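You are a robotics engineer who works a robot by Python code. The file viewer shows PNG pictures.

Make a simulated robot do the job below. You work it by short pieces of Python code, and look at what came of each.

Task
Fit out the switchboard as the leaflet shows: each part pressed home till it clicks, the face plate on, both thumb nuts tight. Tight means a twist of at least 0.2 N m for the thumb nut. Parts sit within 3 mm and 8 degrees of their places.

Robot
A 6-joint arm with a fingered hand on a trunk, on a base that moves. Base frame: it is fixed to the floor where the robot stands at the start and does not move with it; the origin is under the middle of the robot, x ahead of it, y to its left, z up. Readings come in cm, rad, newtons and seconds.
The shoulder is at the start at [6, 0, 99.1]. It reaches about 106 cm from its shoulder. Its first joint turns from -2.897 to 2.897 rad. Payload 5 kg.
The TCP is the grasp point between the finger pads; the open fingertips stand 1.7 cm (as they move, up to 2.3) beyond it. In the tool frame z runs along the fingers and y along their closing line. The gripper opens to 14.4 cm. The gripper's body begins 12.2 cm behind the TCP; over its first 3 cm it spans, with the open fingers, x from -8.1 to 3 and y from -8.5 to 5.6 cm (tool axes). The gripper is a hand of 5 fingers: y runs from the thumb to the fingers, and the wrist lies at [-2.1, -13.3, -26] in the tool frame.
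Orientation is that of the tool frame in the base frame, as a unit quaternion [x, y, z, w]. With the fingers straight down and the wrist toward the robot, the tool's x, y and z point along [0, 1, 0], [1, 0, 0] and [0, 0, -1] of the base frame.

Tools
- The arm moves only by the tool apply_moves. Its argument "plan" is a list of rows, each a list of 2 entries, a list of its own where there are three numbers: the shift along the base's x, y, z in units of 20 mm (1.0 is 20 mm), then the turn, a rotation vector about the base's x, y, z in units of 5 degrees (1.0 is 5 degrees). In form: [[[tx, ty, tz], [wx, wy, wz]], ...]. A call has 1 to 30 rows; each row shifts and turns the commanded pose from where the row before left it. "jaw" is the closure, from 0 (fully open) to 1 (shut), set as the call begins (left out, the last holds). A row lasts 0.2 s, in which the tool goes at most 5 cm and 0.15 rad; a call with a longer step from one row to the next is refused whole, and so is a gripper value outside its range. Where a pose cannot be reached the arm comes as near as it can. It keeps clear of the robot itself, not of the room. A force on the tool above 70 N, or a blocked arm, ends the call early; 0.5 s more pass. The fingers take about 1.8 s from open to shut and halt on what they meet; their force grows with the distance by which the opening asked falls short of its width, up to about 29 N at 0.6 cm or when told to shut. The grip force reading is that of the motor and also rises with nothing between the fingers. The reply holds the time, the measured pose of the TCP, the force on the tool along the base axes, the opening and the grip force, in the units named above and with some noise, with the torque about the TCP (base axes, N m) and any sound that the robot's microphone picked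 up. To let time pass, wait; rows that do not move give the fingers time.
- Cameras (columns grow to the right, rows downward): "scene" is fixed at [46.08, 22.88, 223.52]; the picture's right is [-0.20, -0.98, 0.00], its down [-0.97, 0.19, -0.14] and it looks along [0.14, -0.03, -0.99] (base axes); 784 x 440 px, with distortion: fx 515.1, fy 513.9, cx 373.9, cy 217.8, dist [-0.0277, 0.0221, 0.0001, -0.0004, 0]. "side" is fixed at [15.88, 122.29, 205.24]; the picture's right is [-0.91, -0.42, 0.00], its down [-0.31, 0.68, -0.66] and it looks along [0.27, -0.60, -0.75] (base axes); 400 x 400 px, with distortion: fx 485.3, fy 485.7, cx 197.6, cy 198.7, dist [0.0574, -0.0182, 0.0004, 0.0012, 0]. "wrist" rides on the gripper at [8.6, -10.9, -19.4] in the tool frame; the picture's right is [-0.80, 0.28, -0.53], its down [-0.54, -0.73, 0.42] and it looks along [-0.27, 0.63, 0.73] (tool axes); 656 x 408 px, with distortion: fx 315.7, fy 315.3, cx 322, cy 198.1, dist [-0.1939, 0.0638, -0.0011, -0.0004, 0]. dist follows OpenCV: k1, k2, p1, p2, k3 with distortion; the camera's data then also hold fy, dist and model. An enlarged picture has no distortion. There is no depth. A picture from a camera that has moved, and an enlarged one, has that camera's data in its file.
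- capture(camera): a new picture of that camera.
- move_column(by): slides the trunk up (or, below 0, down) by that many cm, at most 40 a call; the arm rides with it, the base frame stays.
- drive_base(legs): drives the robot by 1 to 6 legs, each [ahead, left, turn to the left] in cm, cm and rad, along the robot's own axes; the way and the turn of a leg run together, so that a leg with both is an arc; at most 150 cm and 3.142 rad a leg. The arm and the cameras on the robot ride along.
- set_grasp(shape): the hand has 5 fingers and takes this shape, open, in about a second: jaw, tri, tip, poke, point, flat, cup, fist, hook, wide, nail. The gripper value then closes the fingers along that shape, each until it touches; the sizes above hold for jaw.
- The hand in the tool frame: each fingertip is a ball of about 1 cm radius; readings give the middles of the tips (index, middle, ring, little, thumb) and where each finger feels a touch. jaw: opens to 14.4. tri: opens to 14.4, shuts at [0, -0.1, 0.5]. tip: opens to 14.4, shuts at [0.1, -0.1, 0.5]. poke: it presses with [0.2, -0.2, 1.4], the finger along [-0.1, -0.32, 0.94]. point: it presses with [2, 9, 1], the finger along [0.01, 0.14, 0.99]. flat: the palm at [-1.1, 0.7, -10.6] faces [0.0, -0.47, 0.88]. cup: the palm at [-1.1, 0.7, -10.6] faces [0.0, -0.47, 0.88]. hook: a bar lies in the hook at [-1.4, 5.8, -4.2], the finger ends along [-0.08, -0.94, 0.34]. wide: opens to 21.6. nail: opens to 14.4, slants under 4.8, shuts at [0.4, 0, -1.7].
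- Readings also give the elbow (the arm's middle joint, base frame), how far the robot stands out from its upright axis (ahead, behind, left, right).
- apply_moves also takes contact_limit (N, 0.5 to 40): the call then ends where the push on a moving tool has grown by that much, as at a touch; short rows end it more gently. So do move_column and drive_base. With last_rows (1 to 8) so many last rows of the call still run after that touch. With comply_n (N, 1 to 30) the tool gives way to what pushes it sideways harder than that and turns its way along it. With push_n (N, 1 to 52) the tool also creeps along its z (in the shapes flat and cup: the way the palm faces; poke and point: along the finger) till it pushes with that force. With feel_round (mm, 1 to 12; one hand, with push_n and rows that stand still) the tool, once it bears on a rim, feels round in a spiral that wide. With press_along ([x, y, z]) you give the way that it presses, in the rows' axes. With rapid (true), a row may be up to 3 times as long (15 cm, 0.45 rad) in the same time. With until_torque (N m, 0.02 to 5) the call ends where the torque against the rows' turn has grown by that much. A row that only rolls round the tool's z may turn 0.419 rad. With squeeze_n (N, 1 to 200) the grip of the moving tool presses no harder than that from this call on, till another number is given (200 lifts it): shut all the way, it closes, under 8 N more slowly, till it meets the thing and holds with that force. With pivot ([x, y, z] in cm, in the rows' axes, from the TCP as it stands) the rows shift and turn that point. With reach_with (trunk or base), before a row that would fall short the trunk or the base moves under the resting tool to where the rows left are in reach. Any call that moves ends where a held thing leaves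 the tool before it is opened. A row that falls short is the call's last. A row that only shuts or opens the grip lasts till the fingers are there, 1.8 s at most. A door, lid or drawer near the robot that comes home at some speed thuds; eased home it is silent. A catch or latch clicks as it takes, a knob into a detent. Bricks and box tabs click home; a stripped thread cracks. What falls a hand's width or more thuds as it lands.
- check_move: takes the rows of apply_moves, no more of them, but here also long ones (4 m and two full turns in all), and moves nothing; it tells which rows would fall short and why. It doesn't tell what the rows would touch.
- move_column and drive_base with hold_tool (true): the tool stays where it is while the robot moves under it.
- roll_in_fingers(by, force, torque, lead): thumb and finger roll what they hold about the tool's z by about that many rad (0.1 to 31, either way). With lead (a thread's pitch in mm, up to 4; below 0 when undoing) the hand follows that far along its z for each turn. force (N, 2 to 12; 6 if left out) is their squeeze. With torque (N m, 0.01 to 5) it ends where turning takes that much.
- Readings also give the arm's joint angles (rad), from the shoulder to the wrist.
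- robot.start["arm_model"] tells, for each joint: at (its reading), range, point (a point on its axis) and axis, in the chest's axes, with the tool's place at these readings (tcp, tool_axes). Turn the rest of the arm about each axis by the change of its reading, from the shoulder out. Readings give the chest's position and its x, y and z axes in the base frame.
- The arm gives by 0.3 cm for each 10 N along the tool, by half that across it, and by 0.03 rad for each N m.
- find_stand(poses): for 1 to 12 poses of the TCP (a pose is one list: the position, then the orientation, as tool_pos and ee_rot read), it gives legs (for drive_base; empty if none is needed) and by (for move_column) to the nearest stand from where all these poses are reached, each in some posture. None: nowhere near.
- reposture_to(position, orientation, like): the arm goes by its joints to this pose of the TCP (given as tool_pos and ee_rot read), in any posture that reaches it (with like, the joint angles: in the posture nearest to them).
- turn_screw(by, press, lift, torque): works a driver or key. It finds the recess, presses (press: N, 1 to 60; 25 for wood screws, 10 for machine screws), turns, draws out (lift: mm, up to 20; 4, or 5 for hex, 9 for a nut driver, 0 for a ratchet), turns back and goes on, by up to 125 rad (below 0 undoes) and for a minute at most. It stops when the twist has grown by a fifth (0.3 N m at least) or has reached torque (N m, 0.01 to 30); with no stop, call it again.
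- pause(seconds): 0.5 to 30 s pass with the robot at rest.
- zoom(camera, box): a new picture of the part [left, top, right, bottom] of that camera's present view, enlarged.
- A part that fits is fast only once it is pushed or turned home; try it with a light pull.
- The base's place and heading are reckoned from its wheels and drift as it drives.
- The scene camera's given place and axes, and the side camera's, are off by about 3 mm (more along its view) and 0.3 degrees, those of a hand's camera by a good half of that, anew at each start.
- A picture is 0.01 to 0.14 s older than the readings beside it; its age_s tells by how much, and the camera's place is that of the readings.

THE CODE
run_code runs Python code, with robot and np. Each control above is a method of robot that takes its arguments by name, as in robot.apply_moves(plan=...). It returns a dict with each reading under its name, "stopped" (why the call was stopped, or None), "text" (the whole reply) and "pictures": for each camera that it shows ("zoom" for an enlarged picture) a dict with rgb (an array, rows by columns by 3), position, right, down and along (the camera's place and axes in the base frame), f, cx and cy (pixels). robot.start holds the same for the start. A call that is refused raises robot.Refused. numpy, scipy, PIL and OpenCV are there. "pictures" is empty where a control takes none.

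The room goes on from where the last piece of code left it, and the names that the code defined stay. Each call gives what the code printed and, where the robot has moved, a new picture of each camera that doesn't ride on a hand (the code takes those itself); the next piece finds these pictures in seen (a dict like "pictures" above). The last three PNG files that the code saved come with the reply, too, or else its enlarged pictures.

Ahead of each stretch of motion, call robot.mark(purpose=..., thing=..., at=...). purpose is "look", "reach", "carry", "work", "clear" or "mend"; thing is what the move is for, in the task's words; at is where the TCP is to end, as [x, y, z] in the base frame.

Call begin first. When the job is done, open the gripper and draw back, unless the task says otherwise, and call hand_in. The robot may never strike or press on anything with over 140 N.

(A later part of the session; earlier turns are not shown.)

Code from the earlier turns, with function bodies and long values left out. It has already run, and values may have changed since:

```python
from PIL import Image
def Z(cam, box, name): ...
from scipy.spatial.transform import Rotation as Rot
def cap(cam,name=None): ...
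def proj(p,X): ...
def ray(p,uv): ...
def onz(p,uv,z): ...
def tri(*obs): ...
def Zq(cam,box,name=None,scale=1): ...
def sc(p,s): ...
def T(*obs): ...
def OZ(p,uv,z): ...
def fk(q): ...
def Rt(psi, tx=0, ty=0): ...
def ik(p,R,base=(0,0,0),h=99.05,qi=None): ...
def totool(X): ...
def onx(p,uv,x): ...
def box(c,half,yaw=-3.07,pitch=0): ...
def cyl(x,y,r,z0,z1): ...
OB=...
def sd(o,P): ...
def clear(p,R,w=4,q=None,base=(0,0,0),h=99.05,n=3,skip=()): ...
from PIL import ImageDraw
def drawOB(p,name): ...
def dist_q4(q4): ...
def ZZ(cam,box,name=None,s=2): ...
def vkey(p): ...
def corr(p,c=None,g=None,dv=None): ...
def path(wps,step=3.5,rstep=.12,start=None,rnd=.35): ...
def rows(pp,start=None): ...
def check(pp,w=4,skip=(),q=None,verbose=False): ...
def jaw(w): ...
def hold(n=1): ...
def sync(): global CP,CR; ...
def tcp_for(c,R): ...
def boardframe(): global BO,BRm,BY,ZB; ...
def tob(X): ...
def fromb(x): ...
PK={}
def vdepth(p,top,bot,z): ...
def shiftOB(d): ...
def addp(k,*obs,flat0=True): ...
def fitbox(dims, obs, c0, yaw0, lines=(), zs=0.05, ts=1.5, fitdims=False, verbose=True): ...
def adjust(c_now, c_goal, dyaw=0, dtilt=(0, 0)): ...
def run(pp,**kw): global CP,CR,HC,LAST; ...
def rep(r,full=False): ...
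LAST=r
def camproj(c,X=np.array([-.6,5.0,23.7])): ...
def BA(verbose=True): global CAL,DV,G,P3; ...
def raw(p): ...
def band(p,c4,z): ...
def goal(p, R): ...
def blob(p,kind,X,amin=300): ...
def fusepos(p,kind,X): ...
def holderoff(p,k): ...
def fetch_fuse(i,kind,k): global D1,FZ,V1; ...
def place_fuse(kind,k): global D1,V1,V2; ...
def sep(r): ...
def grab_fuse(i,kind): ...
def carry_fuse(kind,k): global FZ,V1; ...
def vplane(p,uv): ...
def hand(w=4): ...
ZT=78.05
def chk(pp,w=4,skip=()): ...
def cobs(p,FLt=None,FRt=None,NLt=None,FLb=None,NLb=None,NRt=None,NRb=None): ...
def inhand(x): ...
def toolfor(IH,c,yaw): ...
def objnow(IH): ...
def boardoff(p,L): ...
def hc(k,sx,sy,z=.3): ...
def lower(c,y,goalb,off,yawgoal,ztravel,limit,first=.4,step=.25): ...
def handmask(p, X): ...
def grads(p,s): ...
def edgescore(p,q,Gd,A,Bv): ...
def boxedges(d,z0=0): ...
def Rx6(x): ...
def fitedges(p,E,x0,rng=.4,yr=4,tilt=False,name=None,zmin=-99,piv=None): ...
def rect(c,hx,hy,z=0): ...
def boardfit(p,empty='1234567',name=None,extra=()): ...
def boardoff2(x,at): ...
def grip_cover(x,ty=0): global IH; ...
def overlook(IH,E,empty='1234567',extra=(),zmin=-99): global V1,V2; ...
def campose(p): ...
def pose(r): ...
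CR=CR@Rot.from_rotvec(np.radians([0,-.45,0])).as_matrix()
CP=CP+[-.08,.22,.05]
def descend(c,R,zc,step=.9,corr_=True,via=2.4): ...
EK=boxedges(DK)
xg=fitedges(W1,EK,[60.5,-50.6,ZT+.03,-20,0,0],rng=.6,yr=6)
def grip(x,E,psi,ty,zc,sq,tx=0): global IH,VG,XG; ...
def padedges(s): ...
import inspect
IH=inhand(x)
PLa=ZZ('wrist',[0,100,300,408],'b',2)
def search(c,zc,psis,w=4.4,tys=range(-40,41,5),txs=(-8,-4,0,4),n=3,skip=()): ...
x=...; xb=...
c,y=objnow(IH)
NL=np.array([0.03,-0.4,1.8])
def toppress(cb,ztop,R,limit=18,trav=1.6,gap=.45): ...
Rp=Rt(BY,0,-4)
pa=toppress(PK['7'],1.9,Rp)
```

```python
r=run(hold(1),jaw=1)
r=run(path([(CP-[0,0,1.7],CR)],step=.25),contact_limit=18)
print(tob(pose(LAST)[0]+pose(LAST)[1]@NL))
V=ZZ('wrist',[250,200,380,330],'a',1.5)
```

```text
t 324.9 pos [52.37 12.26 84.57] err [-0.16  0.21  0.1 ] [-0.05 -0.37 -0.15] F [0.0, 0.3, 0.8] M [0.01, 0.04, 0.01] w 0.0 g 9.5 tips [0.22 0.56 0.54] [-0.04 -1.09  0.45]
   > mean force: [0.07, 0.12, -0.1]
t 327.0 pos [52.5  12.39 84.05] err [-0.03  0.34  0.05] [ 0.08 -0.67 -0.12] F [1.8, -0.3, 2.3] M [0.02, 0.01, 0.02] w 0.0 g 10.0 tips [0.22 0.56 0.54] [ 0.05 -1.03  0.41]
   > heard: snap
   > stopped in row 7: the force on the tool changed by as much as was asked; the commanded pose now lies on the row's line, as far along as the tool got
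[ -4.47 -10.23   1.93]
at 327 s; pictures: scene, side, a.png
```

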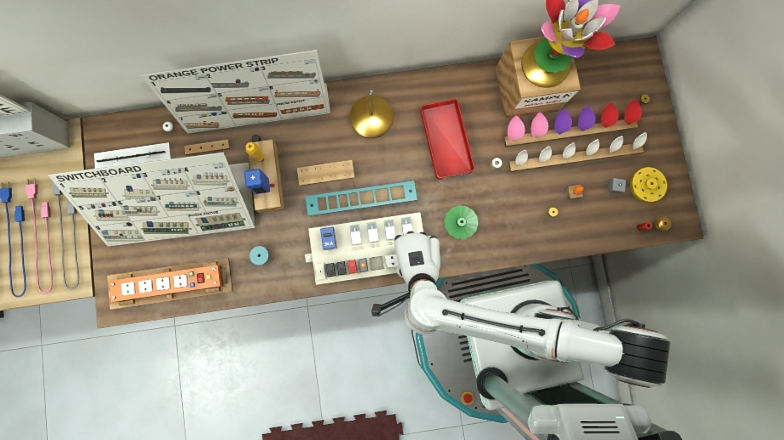

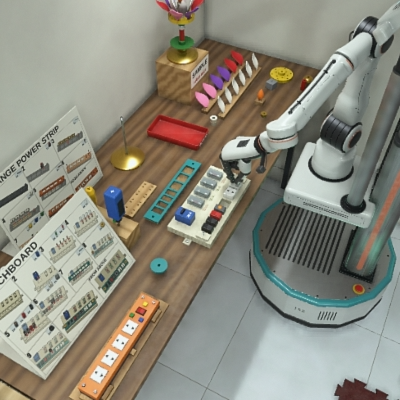

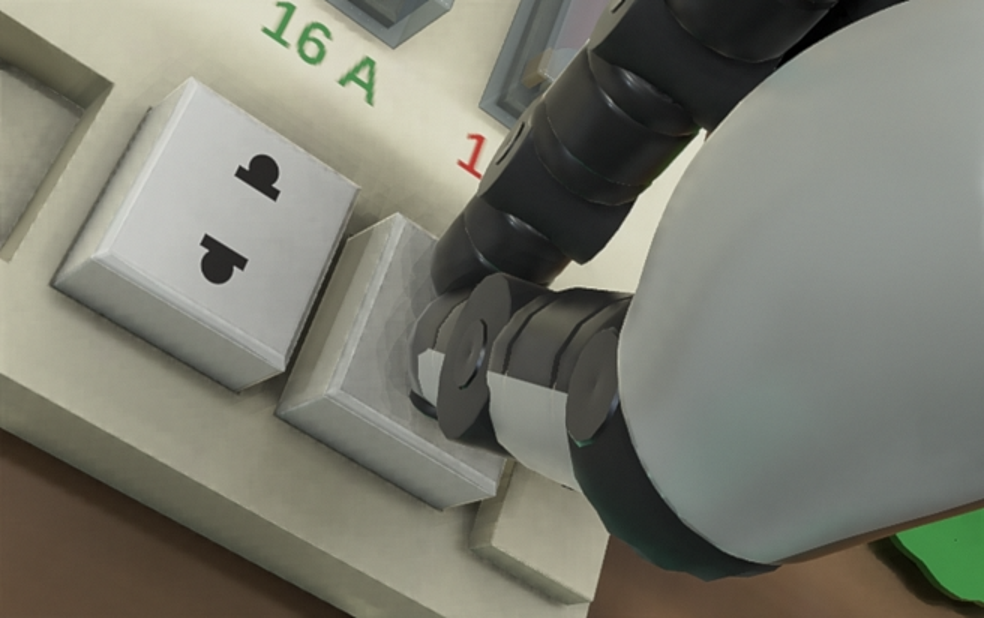

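```python
OB['sock']=box(fromb([-4.51,-8.2,.85]),[1.85,4.05,.85],BY)
p0=CP.copy(); ty=0; tx=0; Rk=Rt(-19.9,tx,ty); pk=tcp_for([xg[0],xg[1],ZT+2.8],Rk)
wps=[(p0+[0.3,0,2.2],CR),((62,-2,89),Rt(-10)),((66,-24,90.5),Rt(-20)),((65,-42,90.5),Rt(-22)),(pk+[0.3,.5,6.5],Rk),(pk+[0,0,3.3],Rk)]
pp=path(wps,step=3.4)
if chk(pp,4.6):
    robot.mark(purpose='reach',thing='regulator',at=list(pk))
    r=run(pp[:2]); r=run(pp[2:],jaw=jaw(4.6))
    V=ZZ('wrist',[240,190,380,340],None,1.5); x=fitedges(V,EK,xg[:6],rng=.7,yr=6,name='e0')
```

```text
rows 23 ikerr 0.00 maxdq 0.18 min|q6| 0.71 qend [ 0.9  -0.19  2.22  0.39  0.71 -1.13] [(2.0, 'covers', 'tip', (53, 12, 86)), (2.2, 'sock', 'tip', (53, 12, 86)), (2.7, 'studR', 'tip', (54, 10, 87)), (3.4, 'flame', 'tip', (64, -43, 90))]
would fall short: row 9, 10, 11, 12, 13, 14, 15, 16, 17, 18, 19, 20, 21, 22 (row 9: the arm would meet the robot's body; short by 1.4 cm and 0.017 rad; another posture of the arm reaches the last pose
at 327 s; pictures: scene, side
```

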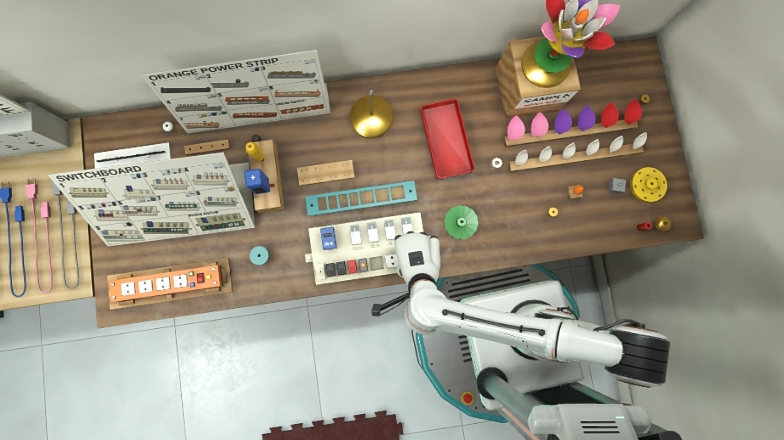

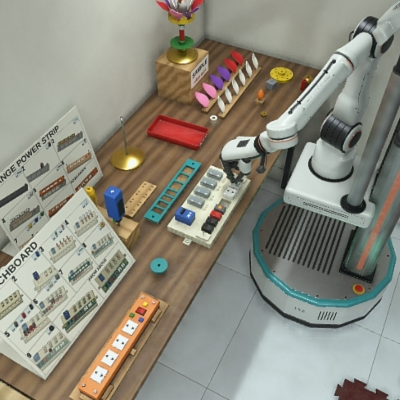

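```python
wps=[(p0+[0.3,0,2.2],CR),((65,0,89),Rt(-15)),((70,-20,91.5),Rt(-28)),((68,-38,91.5),Rt(-28)),(pk+[1,1.5,8],Rk),(pk+[0,0,3.3],Rk)]
pp=path(wps,step=3.4)
if chk(pp,4.6):
    robot.mark(purpose='reach',thing='regulator',at=list(pk))
    r=run(pp,jaw=jaw(4.6)) if False else None
    ok=True
```

```text
rows 24 ikerr 0.00 maxdq 0.24 min|q6| 0.71 qend [ 0.9  -0.19  2.22  0.39  0.71 -1.13] [(2.0, 'covers', 'tip', (53, 12, 86)), (2.3, 'sock', 'tip', (53, 12, 86)), (2.5, 'pB1', 'tip', (70, -21, 92)), (2.6, 'pB2', 'tip', (69, -28, 92))]
every row is in reach
at 327 s; pictures: scene, side
```

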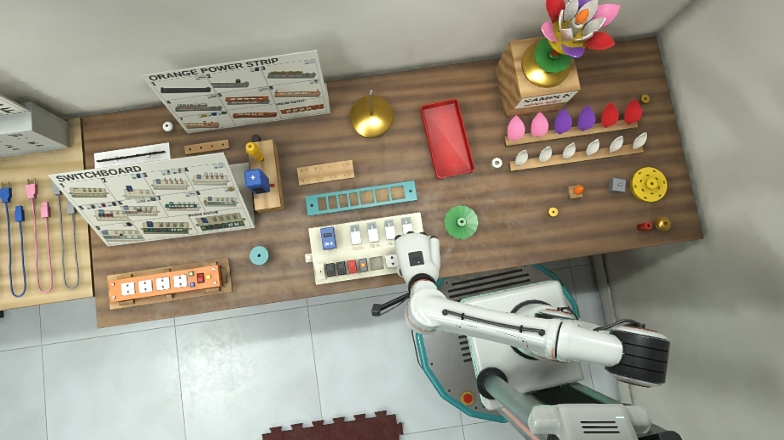

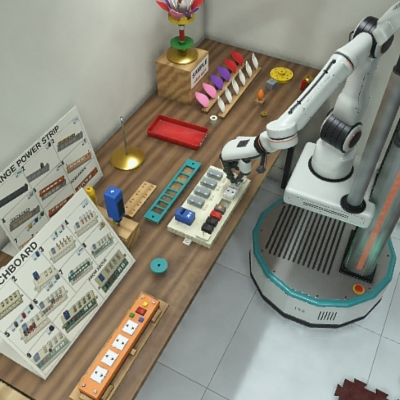

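```python
r=run(pp,jaw=jaw(4.6))
V=ZZ('wrist',[240,190,380,340],None,1.5); x=fitedges(V,EK,xg[:6],rng=.7,yr=6,name='e0'); RGa=V
```

```text
t 332.8 pos [ 60.48 -50.4   84.77] err [-0.13  0.23  0.12] [ 0.16 -0.33 -0.02] F [0.6, 0.4, 0.2] M [0.02, 0.0, -0.03] w 4.91 g 0.1 tips [0.02 3.33 0.56] [-0.02 -3.55  0.42]
  edges [ 60.56 -50.71  78.08 -19.3    0.     0.  ] moved [ 0.08 -0.16  0.    0.59  0.    0.  ] n 194 score 0.254
at 333 s; pictures: scene, side, e0.png
```

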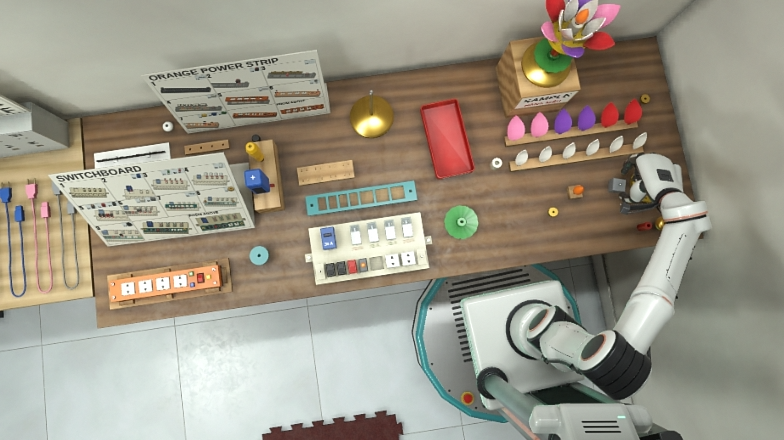

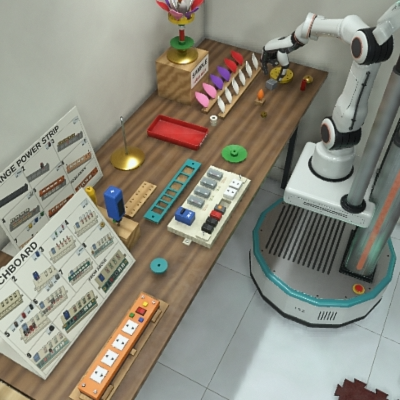

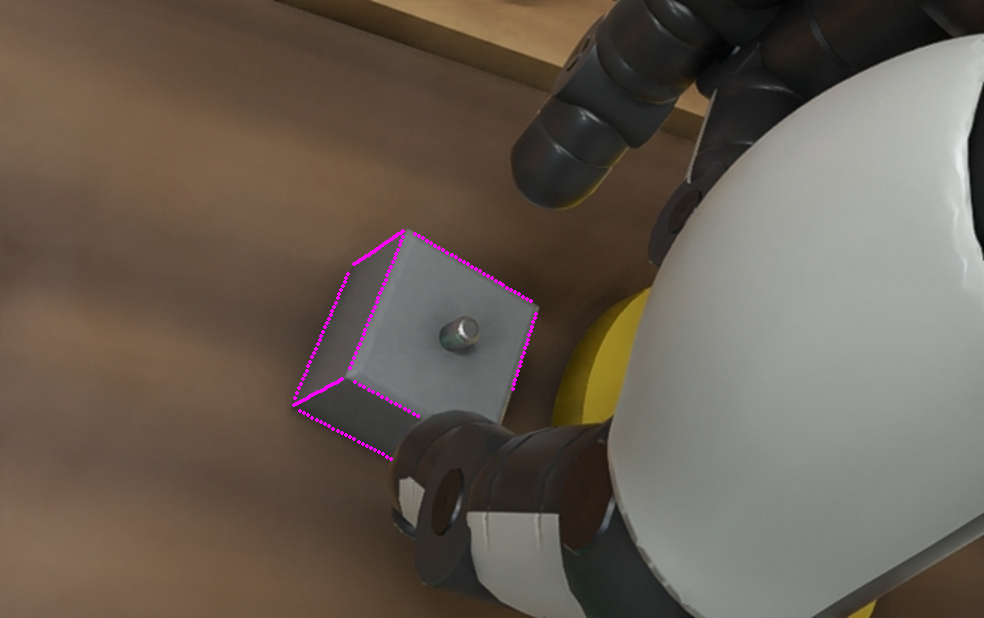

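```python
RGb=ZZ('wrist',[280,235,345,300],None,1.5)
q=raw(RGb); im=Image.fromarray(RGb['rgb']); d=ImageDraw.Draw(im)
for h in np.arange(2.9,4.01,.1):
    a=proj(q,np.array([x[:3]+[0,0,h]]))[0]; d.ellipse([a[0]-2,a[1]-2,a[0]+2,a[1]+2],fill=(255,0,0))
im.save('a.png')
B=ZZ('scene',[605,172,635,198],'b',1)
```

```text
at 333 s; pictures: a.png, b.png
```

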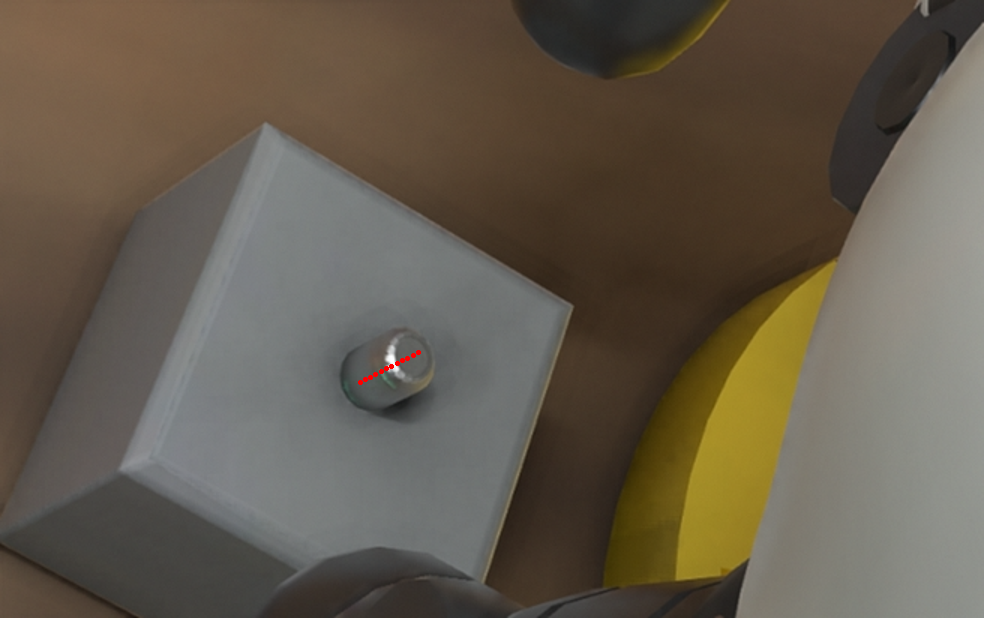

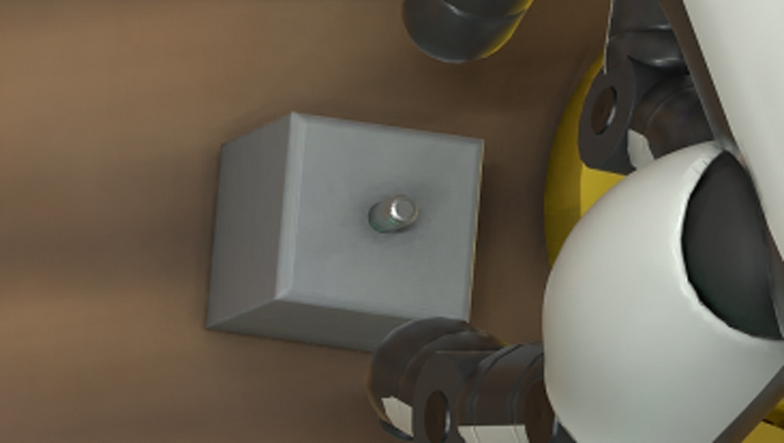

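```python
s=grip(x,EK,x[3],0,ZT+2.85,8,tx=0)
p1=CP.copy(); pt,Rtt=toolfor(IH,fromb(PK['5']+[0,0,.8]),BY)
wps=[(p1+[0,0,3.5],CR),(p1+[1.5,2,9],Rt(-22)),((68,-38,92.7),Rt(-28)),((70,-20,92.7),Rt(-28)),((62,7,90),Rt(-12)),(pt+[.5,-.8,3.4],Rtt),(pt+[0,0,2],Rtt)]
pp=path(wps,step=3.6,rstep=.13); pp+=path([(pt,Rtt)],step=1,start=pp[-1])
if s>4.8 and chk(pp,3.1):
    robot.mark(purpose='carry',thing='regulator',at=list(pt))
    r=run(pp); print(sep(r))
    x,xb=overlook(IH,EK,'',extra=rect((0,0),7.87,15.78)); print(tob(x[:3]), tob(objnow(IH)[0]))
```

```text
clear [(2.9, 'yellowdisc', 'tip'), (4.1, 'rackB', 'idx'), (4.3, 'pB5', 'idx')]
t 334.3 pos [ 60.58 -50.81  81.33] err [-0.2   0.14 -0.03] [ 0.09 -0.26 -0.09] F [0.1, 0.4, -0.6] M [0.03, 0.01, -0.02] w 4.91 g 0.0 tips [0.02 3.33 0.56] [-0.02 -3.55  0.42]
t 336.4 pos [ 60.6  -50.8   81.31] err [-0.17  0.15 -0.04] [ 0.07 -0.24 -0.1 ] F [-0.4, 0.3, 0.2] M [-0.02, 0.03, -0.01] w 2.9 g 7.6 tips [0.   2.47 0.57] [ 0.05 -2.73  0.39]
   > mean force: [-0.08, 0.25, 0.09]
   > touch: [[-0.02, 1.62, 0.61], -, -, -, [-0.04, -1.94, 0.38]]
  edges [ 60.44 -50.71  78.08 -19.55   0.     0.  ] moved [-0.12 -0.    0.   -0.26  0.    0.  ] n 158 score 0.250
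in hand [ 0.02 -0.19  3.23] sep 5.2
rows 27 ikerr 0.00 maxdq 0.23 min|q6| 0.68 qend [-1.22 -0.01  2.05 -1.07  1.2   1.33] [(1.9, 'sw', 'tip', (53, 21, 84)), (2.1, 'sock', 'tip', (53, 21, 84)), (2.4, 'covers', 'tip', (53, 21, 84)), (3.1, 'yellowdisc', 'tip', (61, -51, 83))]
every row is in reach
t 342.9 pos [52.5  21.08 84.33] err [-0.23  0.19 -0.02] [ 0.12 -0.19  0.2 ] F [0.0, 0.9, -1.0] M [0.02, 0.01, -0.02] w 3.08 g 7.9 tips [0.   2.47 0.57] [-0.06 -2.83  0.44]
   > touch: [[0.01, 1.72, 0.51], -, -, -, [-0.09, -1.94, 0.35]]
5.300000000000001
  edges [52.32 21.11 81.11 -2.13  0.92  0.49] moved [-0.01 -0.02  0.    0.79  0.8   0.68] n 158 score 0.302
  edges [57.01 22.   80.33 -3.18  0.    0.  ] moved [-0.12 -0.29  0.   -0.06  0.    0.  ] n 298 score 0.406
[-4.74 -1.45  0.78] [-4.73 -1.43  0.78]
at 343 s; pictures: scene, side, e0.png, e1.png, e2.png
```

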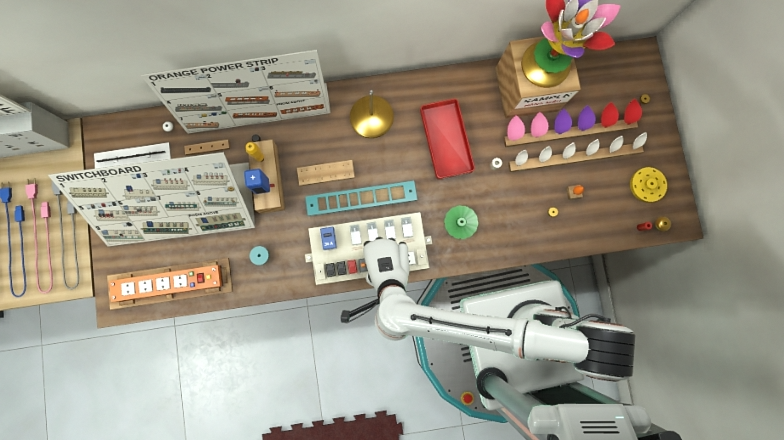

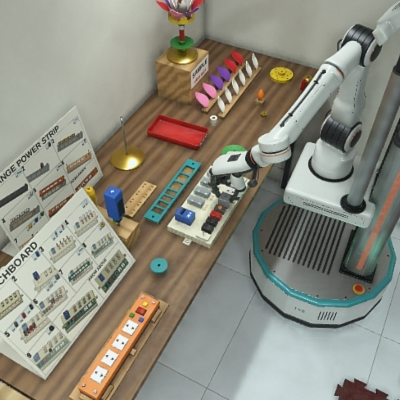

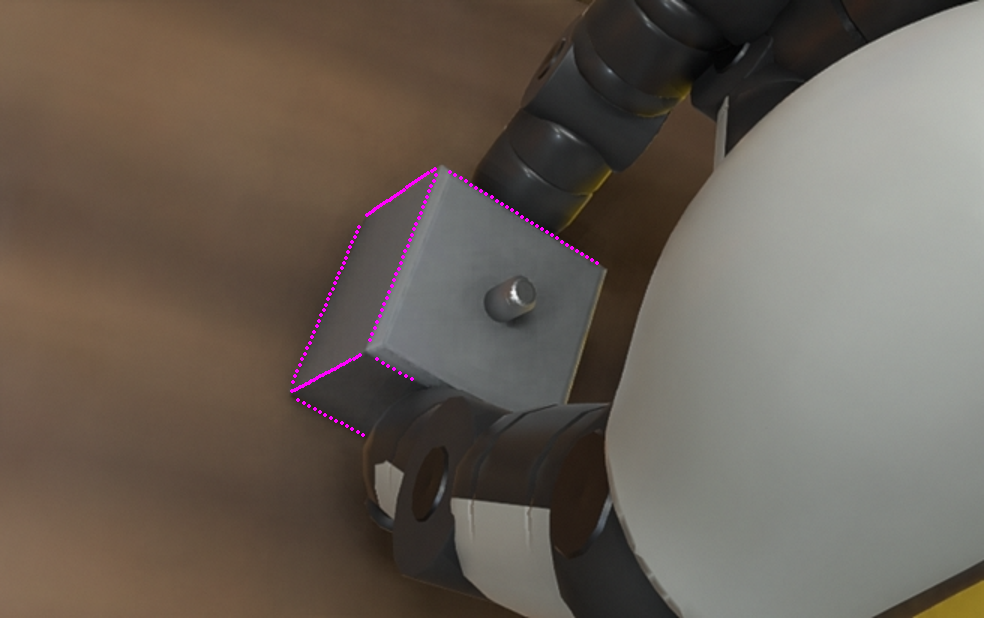

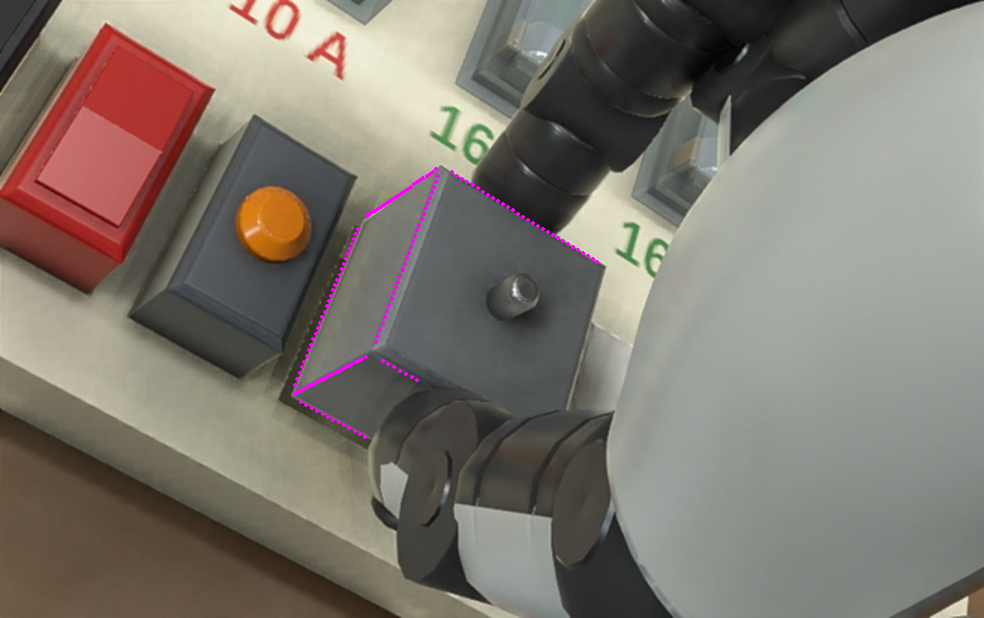

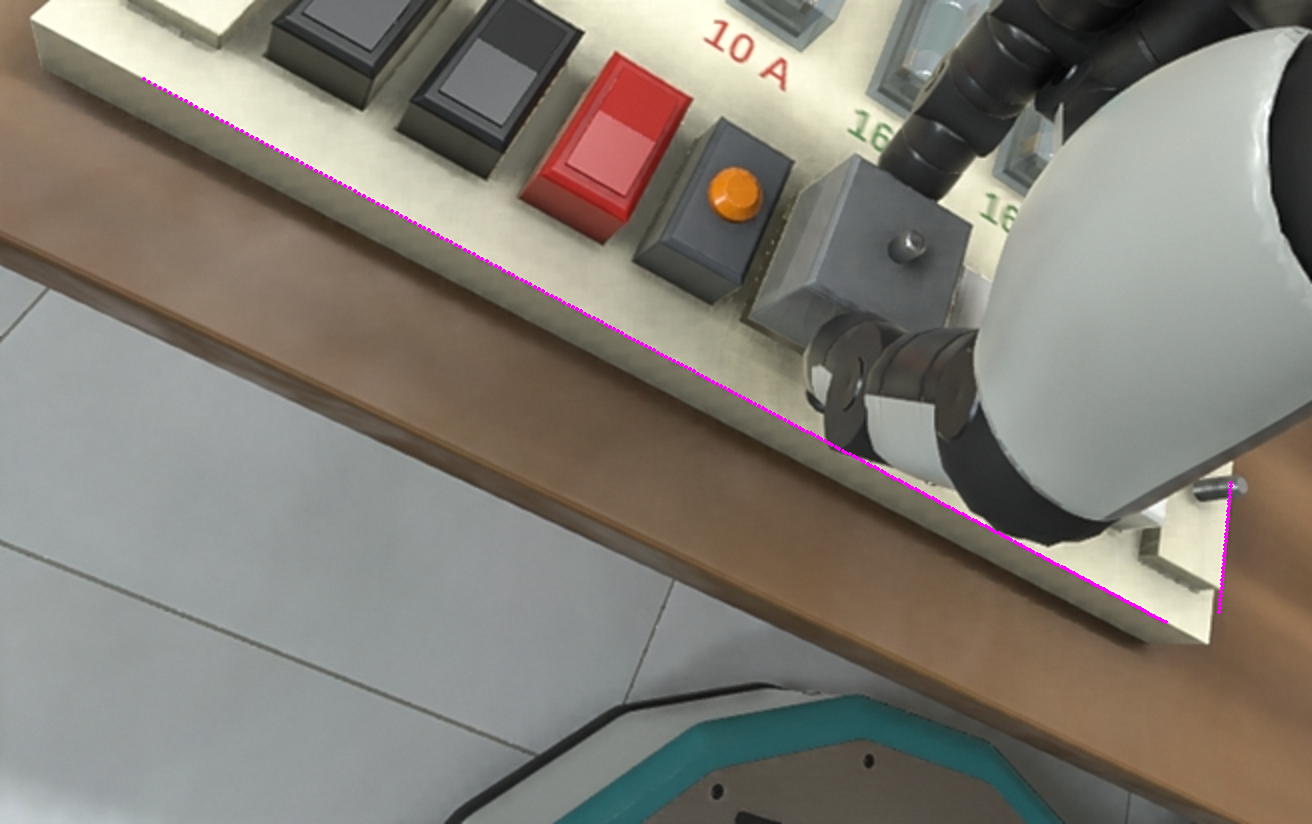

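```python
xb2=xb.copy(); xb2[1]=22.33; xb2[0]=57.04
c,y=objnow(IH); c=(c+x[:3])/2; y=(y+x[3])/2
robot.mark(purpose='work',thing='regulator',at=list(CP+[0.1,-0.1,-2.2]))
r=lower(c,y,PK['5'],boardoff2(xb2,PK['5']),BY,2.9,13,first=.35)
c,y=objnow(IH); print(tob(c),y)
V=ZZ('wrist',[250,200,380,330],'a',1.5)
```

```text
shift [ 0.13 -0.15  0.  ] -0.5964767737766152
t 346.1 pos [52.82 20.99 82.3 ] err [-0.04  0.24  0.05] [ 0.06 -0.39  0.38] F [0.3, -0.7, 0.9] M [-0.02, -0.03, 0.02] w 3.14 g 8.4 tips [0.06 2.33 0.65] [ 0.11 -2.89  0.37]
   > touch: [[0.01, 1.67, 0.65], -, -, -, [0.04, -2.01, 0.39]]
   > heard: snap
   > stopped in row 13: the force on the tool changed by as much as was asked; the commanded pose now lies on the row's line, as far along as the tool got
[-4.39 -1.51 -1.25] -3.3390809307616345
at 346 s; pictures: scene, side, a.png
```

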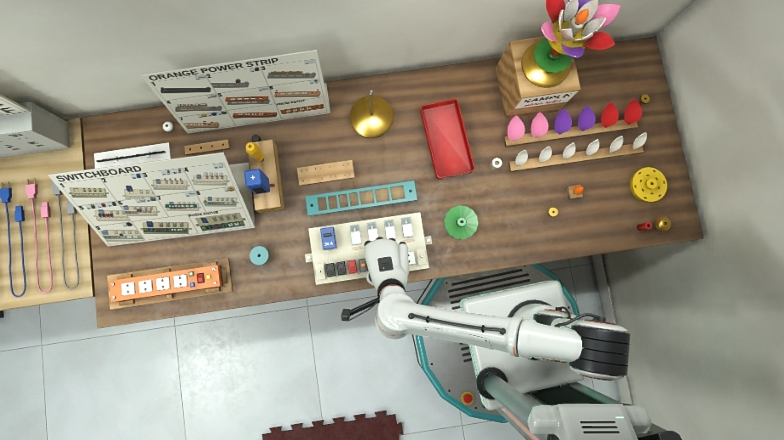

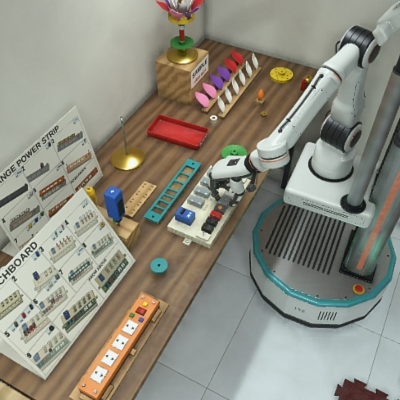

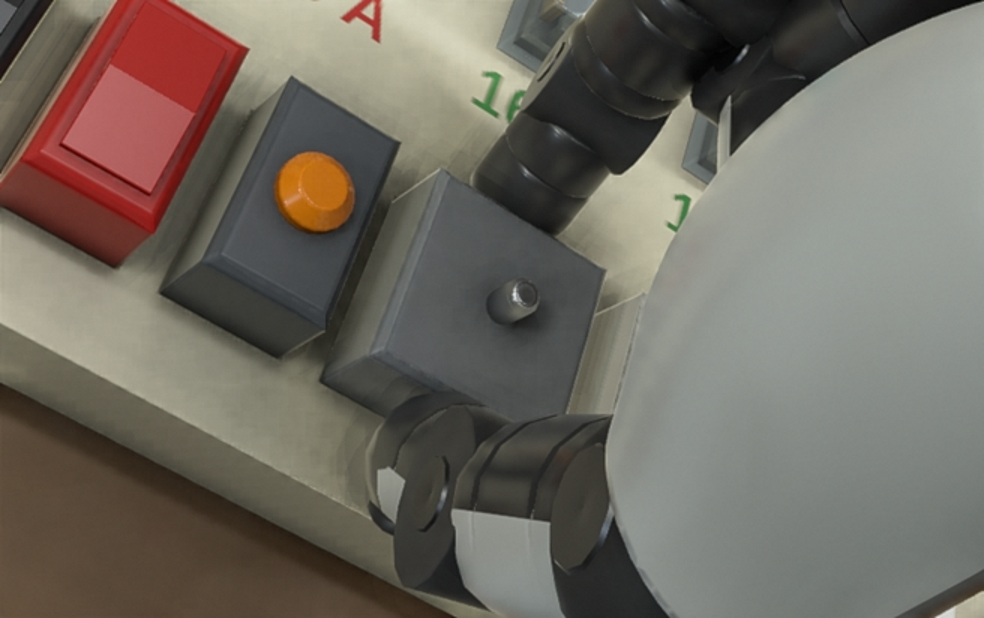

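```python
OB['reg']=box(fromb([-4.51,-1.61,.85]),[1.85,1.85,.85],BY); OB['shaft']=box(fromb([-4.51,-1.61,2.1]),[.3,.3,.5],BY)
PS=ZZ('scene',[295,155,425,228],'a',2)
PS2=ZZ('side',[125,150,215,235],'b',3)
print({k:P3[k] for k in P3 if k.startswith('pl') or k.startswith('stud')})
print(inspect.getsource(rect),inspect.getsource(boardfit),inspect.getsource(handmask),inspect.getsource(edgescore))
```

```text
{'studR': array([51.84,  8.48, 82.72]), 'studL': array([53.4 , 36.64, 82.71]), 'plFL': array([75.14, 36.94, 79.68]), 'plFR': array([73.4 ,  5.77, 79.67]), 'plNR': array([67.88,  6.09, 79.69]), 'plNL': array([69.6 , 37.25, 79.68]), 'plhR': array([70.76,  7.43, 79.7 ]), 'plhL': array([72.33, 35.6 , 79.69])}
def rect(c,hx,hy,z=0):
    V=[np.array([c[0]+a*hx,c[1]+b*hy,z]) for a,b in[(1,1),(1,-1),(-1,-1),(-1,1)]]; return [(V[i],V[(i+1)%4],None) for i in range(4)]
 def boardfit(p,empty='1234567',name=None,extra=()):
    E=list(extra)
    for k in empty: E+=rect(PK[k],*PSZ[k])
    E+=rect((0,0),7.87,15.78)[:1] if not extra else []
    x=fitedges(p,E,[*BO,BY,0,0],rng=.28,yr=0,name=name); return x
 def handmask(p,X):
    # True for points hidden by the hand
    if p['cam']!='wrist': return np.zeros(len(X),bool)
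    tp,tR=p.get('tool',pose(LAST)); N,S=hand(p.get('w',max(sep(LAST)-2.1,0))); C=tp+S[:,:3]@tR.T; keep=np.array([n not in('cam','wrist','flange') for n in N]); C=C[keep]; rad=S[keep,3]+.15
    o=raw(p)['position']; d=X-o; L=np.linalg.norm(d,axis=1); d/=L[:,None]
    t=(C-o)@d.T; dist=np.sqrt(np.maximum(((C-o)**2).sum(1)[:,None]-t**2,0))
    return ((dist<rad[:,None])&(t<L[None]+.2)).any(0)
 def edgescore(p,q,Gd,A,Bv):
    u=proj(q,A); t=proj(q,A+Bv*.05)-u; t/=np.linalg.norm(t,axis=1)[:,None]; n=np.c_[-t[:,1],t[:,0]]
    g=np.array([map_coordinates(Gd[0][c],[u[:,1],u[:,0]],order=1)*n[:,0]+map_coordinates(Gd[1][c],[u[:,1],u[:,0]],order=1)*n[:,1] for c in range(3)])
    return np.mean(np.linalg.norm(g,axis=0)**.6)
at 346 s; pictures: a.png, b.png
```

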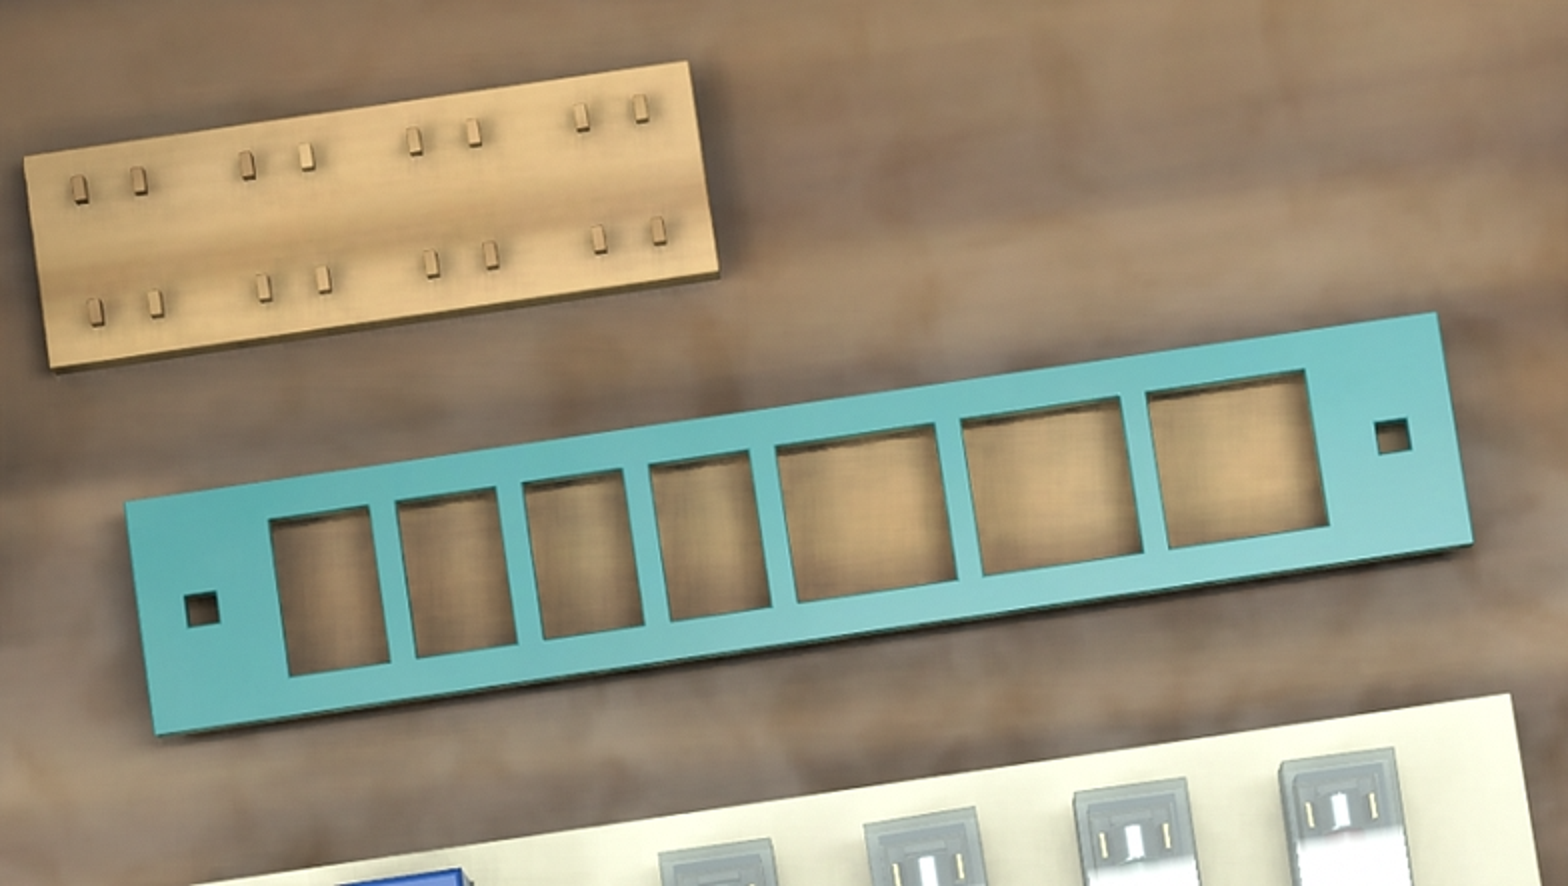

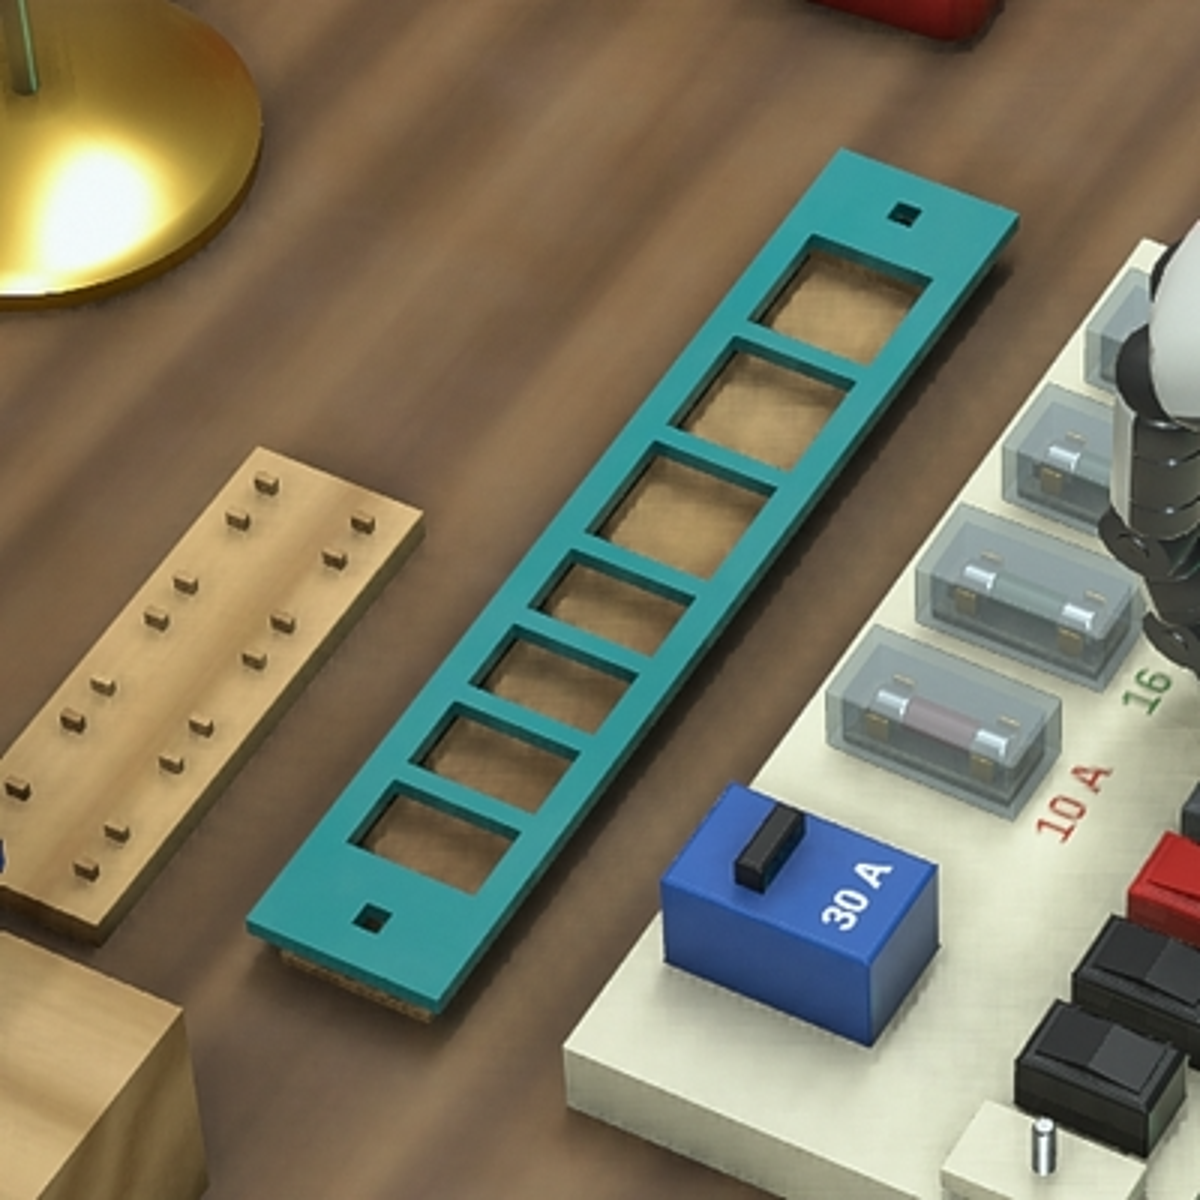

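```python
ZP=79.68
cs=dict(FL=(125,502),FR=(1437,313),NR=(1473,543),NL=(156,734))
W={k:onz(PS,u,ZP) for k,u in cs.items()}; print(W)
PC=np.mean(list(W.values()),0); d=(W['FL']+W['NL']-W['FR']-W['NR']); PY=np.degrees(np.arctan2(d[1],d[0]))-90; print(PC,PY)
def top(u): 
    return (Rot.from_euler('z',-PY,degrees=True).apply(onz(PS,u,ZP)-PC))[:2]
for k,u in cs.items(): print(k,top(u))
for w in [[(268,520),(369,505),(391,662),(289,676)],[(396,501),(496,486),(518,643),(416,658)],[(522,482),(622,468),(644,625),(543,640)],[(648,464),(749,450),(772,607),(670,621)],[(775,446),(935,423),(958,580),(797,603)],[(960,419),(1120,396),(1144,553),(983,576)],[(1145,392),(1305,369),(1330,525),(1169,549)],[(184,595),(215,591),(220,623),(188,628)],[(1374,422),(1407,418),(1412,450),(1379,455)]]:
    a=np.array([top(u) for u in w]); print(a.mean(0),(a[0,0]+a[1,0]-a[2,0]-a[3,0])/2,(a[0,1]+a[3,1]-a[1,1]-a[2,1])/2)
print([onz(PS,u,ZT+.8) for u in [(23,157),(688,61),(719,271),(50,367)]])
E_=ZZ('side',[138,208,168,232],'a',2)
```

```text
{'FL': array([75.7 , 36.81, 79.68]), 'FR': array([74.09,  5.59, 79.68]), 'NR': array([68.53,  5.9 , 79.68]), 'NL': array([70.13, 37.08, 79.68])}
[72.11 21.35 79.68] -2.9455006334307967
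FL [ 2.79 15.63]
FR [  2.79 -15.63]
NR [ -2.79 -15.61]
NL [-2.79 15.61]
[-0.   11.15] 3.768250706909292 2.4046580947986644
[0.   8.13] 3.779983275534086 2.3966217307100344
[0.   5.14] 3.7950677931744483 2.3853829810771536
[0.   2.12] 3.788228852763678 2.408968461377334
[-0.  -1.6] 3.7901533968276984 3.816034881558522
[ 0.   -6.01] 3.7959137099047564 3.820680235949517
[  0.01 -10.43] 3.7898802424006233 3.8271686028926704
[-0.01 14.17] 0.7823315573539301 0.7456512767134953
[  0.01 -14.15] 0.7871348918432617 0.786473500573182
[array([84.58, 37.79, 78.85]), array([83.78, 21.79, 78.85]), array([78.6 , 22.04, 78.85]), array([79.43, 38.06, 78.85])]
at 346 s; pictures: a.png
```

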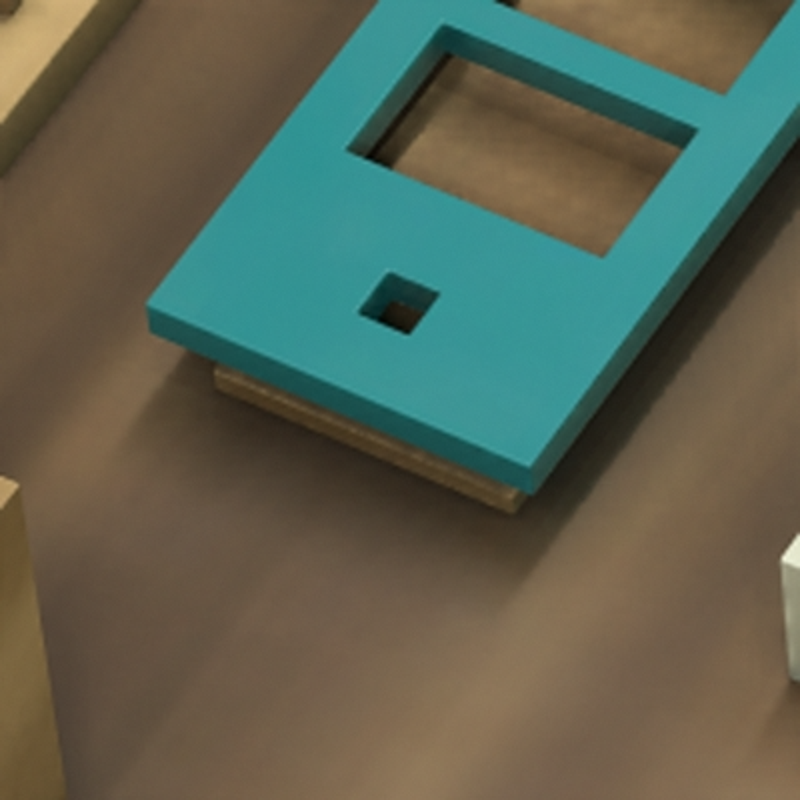

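```python
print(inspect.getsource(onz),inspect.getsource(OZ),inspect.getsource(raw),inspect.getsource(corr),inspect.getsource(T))
print([OZ(PS,u,ZP) for u in cs.values()])
WY=[11.1,8.1,5.1,2.1,-1.6,-6.0,-10.4]
EP=rect((0,0),2.78,15.58)
for i,wy in enumerate(WY): EP+=rect((0,wy),1.89,1.2 if i<4 else 1.9)
for s_ in(1,-1): EP+=rect((0,14.1*s_),.39,.39)
PLa['tool']=(np.array([0,0,300.]),np.eye(3)); PLa['w']=3
for z in [79.55,79.68,79.8,79.95]:
    xp=fitedges(PLa,EP,[71.5,21.5,z,-3.1,0,0],rng=.35,yr=0,name='e0' if z==79.68 else None)
```

```text
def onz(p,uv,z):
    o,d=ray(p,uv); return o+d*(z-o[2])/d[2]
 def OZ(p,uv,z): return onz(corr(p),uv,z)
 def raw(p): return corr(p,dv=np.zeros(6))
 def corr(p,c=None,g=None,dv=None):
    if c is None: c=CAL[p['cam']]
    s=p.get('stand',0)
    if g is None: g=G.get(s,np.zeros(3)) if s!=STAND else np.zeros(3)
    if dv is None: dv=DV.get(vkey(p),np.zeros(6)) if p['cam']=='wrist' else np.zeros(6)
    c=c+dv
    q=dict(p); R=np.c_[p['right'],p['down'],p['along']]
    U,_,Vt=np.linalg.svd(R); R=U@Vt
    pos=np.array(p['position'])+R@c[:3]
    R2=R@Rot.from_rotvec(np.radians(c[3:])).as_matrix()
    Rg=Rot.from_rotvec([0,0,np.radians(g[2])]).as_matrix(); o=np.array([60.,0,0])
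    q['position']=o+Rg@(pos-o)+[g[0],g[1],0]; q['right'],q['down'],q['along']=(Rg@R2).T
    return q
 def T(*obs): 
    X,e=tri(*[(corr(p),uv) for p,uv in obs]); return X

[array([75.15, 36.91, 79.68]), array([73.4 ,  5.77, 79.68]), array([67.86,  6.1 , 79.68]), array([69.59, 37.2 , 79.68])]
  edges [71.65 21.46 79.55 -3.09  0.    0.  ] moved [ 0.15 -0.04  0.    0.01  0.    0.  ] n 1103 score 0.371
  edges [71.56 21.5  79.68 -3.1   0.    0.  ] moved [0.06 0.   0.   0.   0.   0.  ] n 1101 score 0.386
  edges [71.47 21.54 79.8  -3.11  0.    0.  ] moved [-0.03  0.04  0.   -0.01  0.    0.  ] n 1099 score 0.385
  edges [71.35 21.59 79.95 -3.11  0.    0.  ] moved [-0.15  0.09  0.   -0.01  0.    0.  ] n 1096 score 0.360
at 346 s; pictures: e0.png
```

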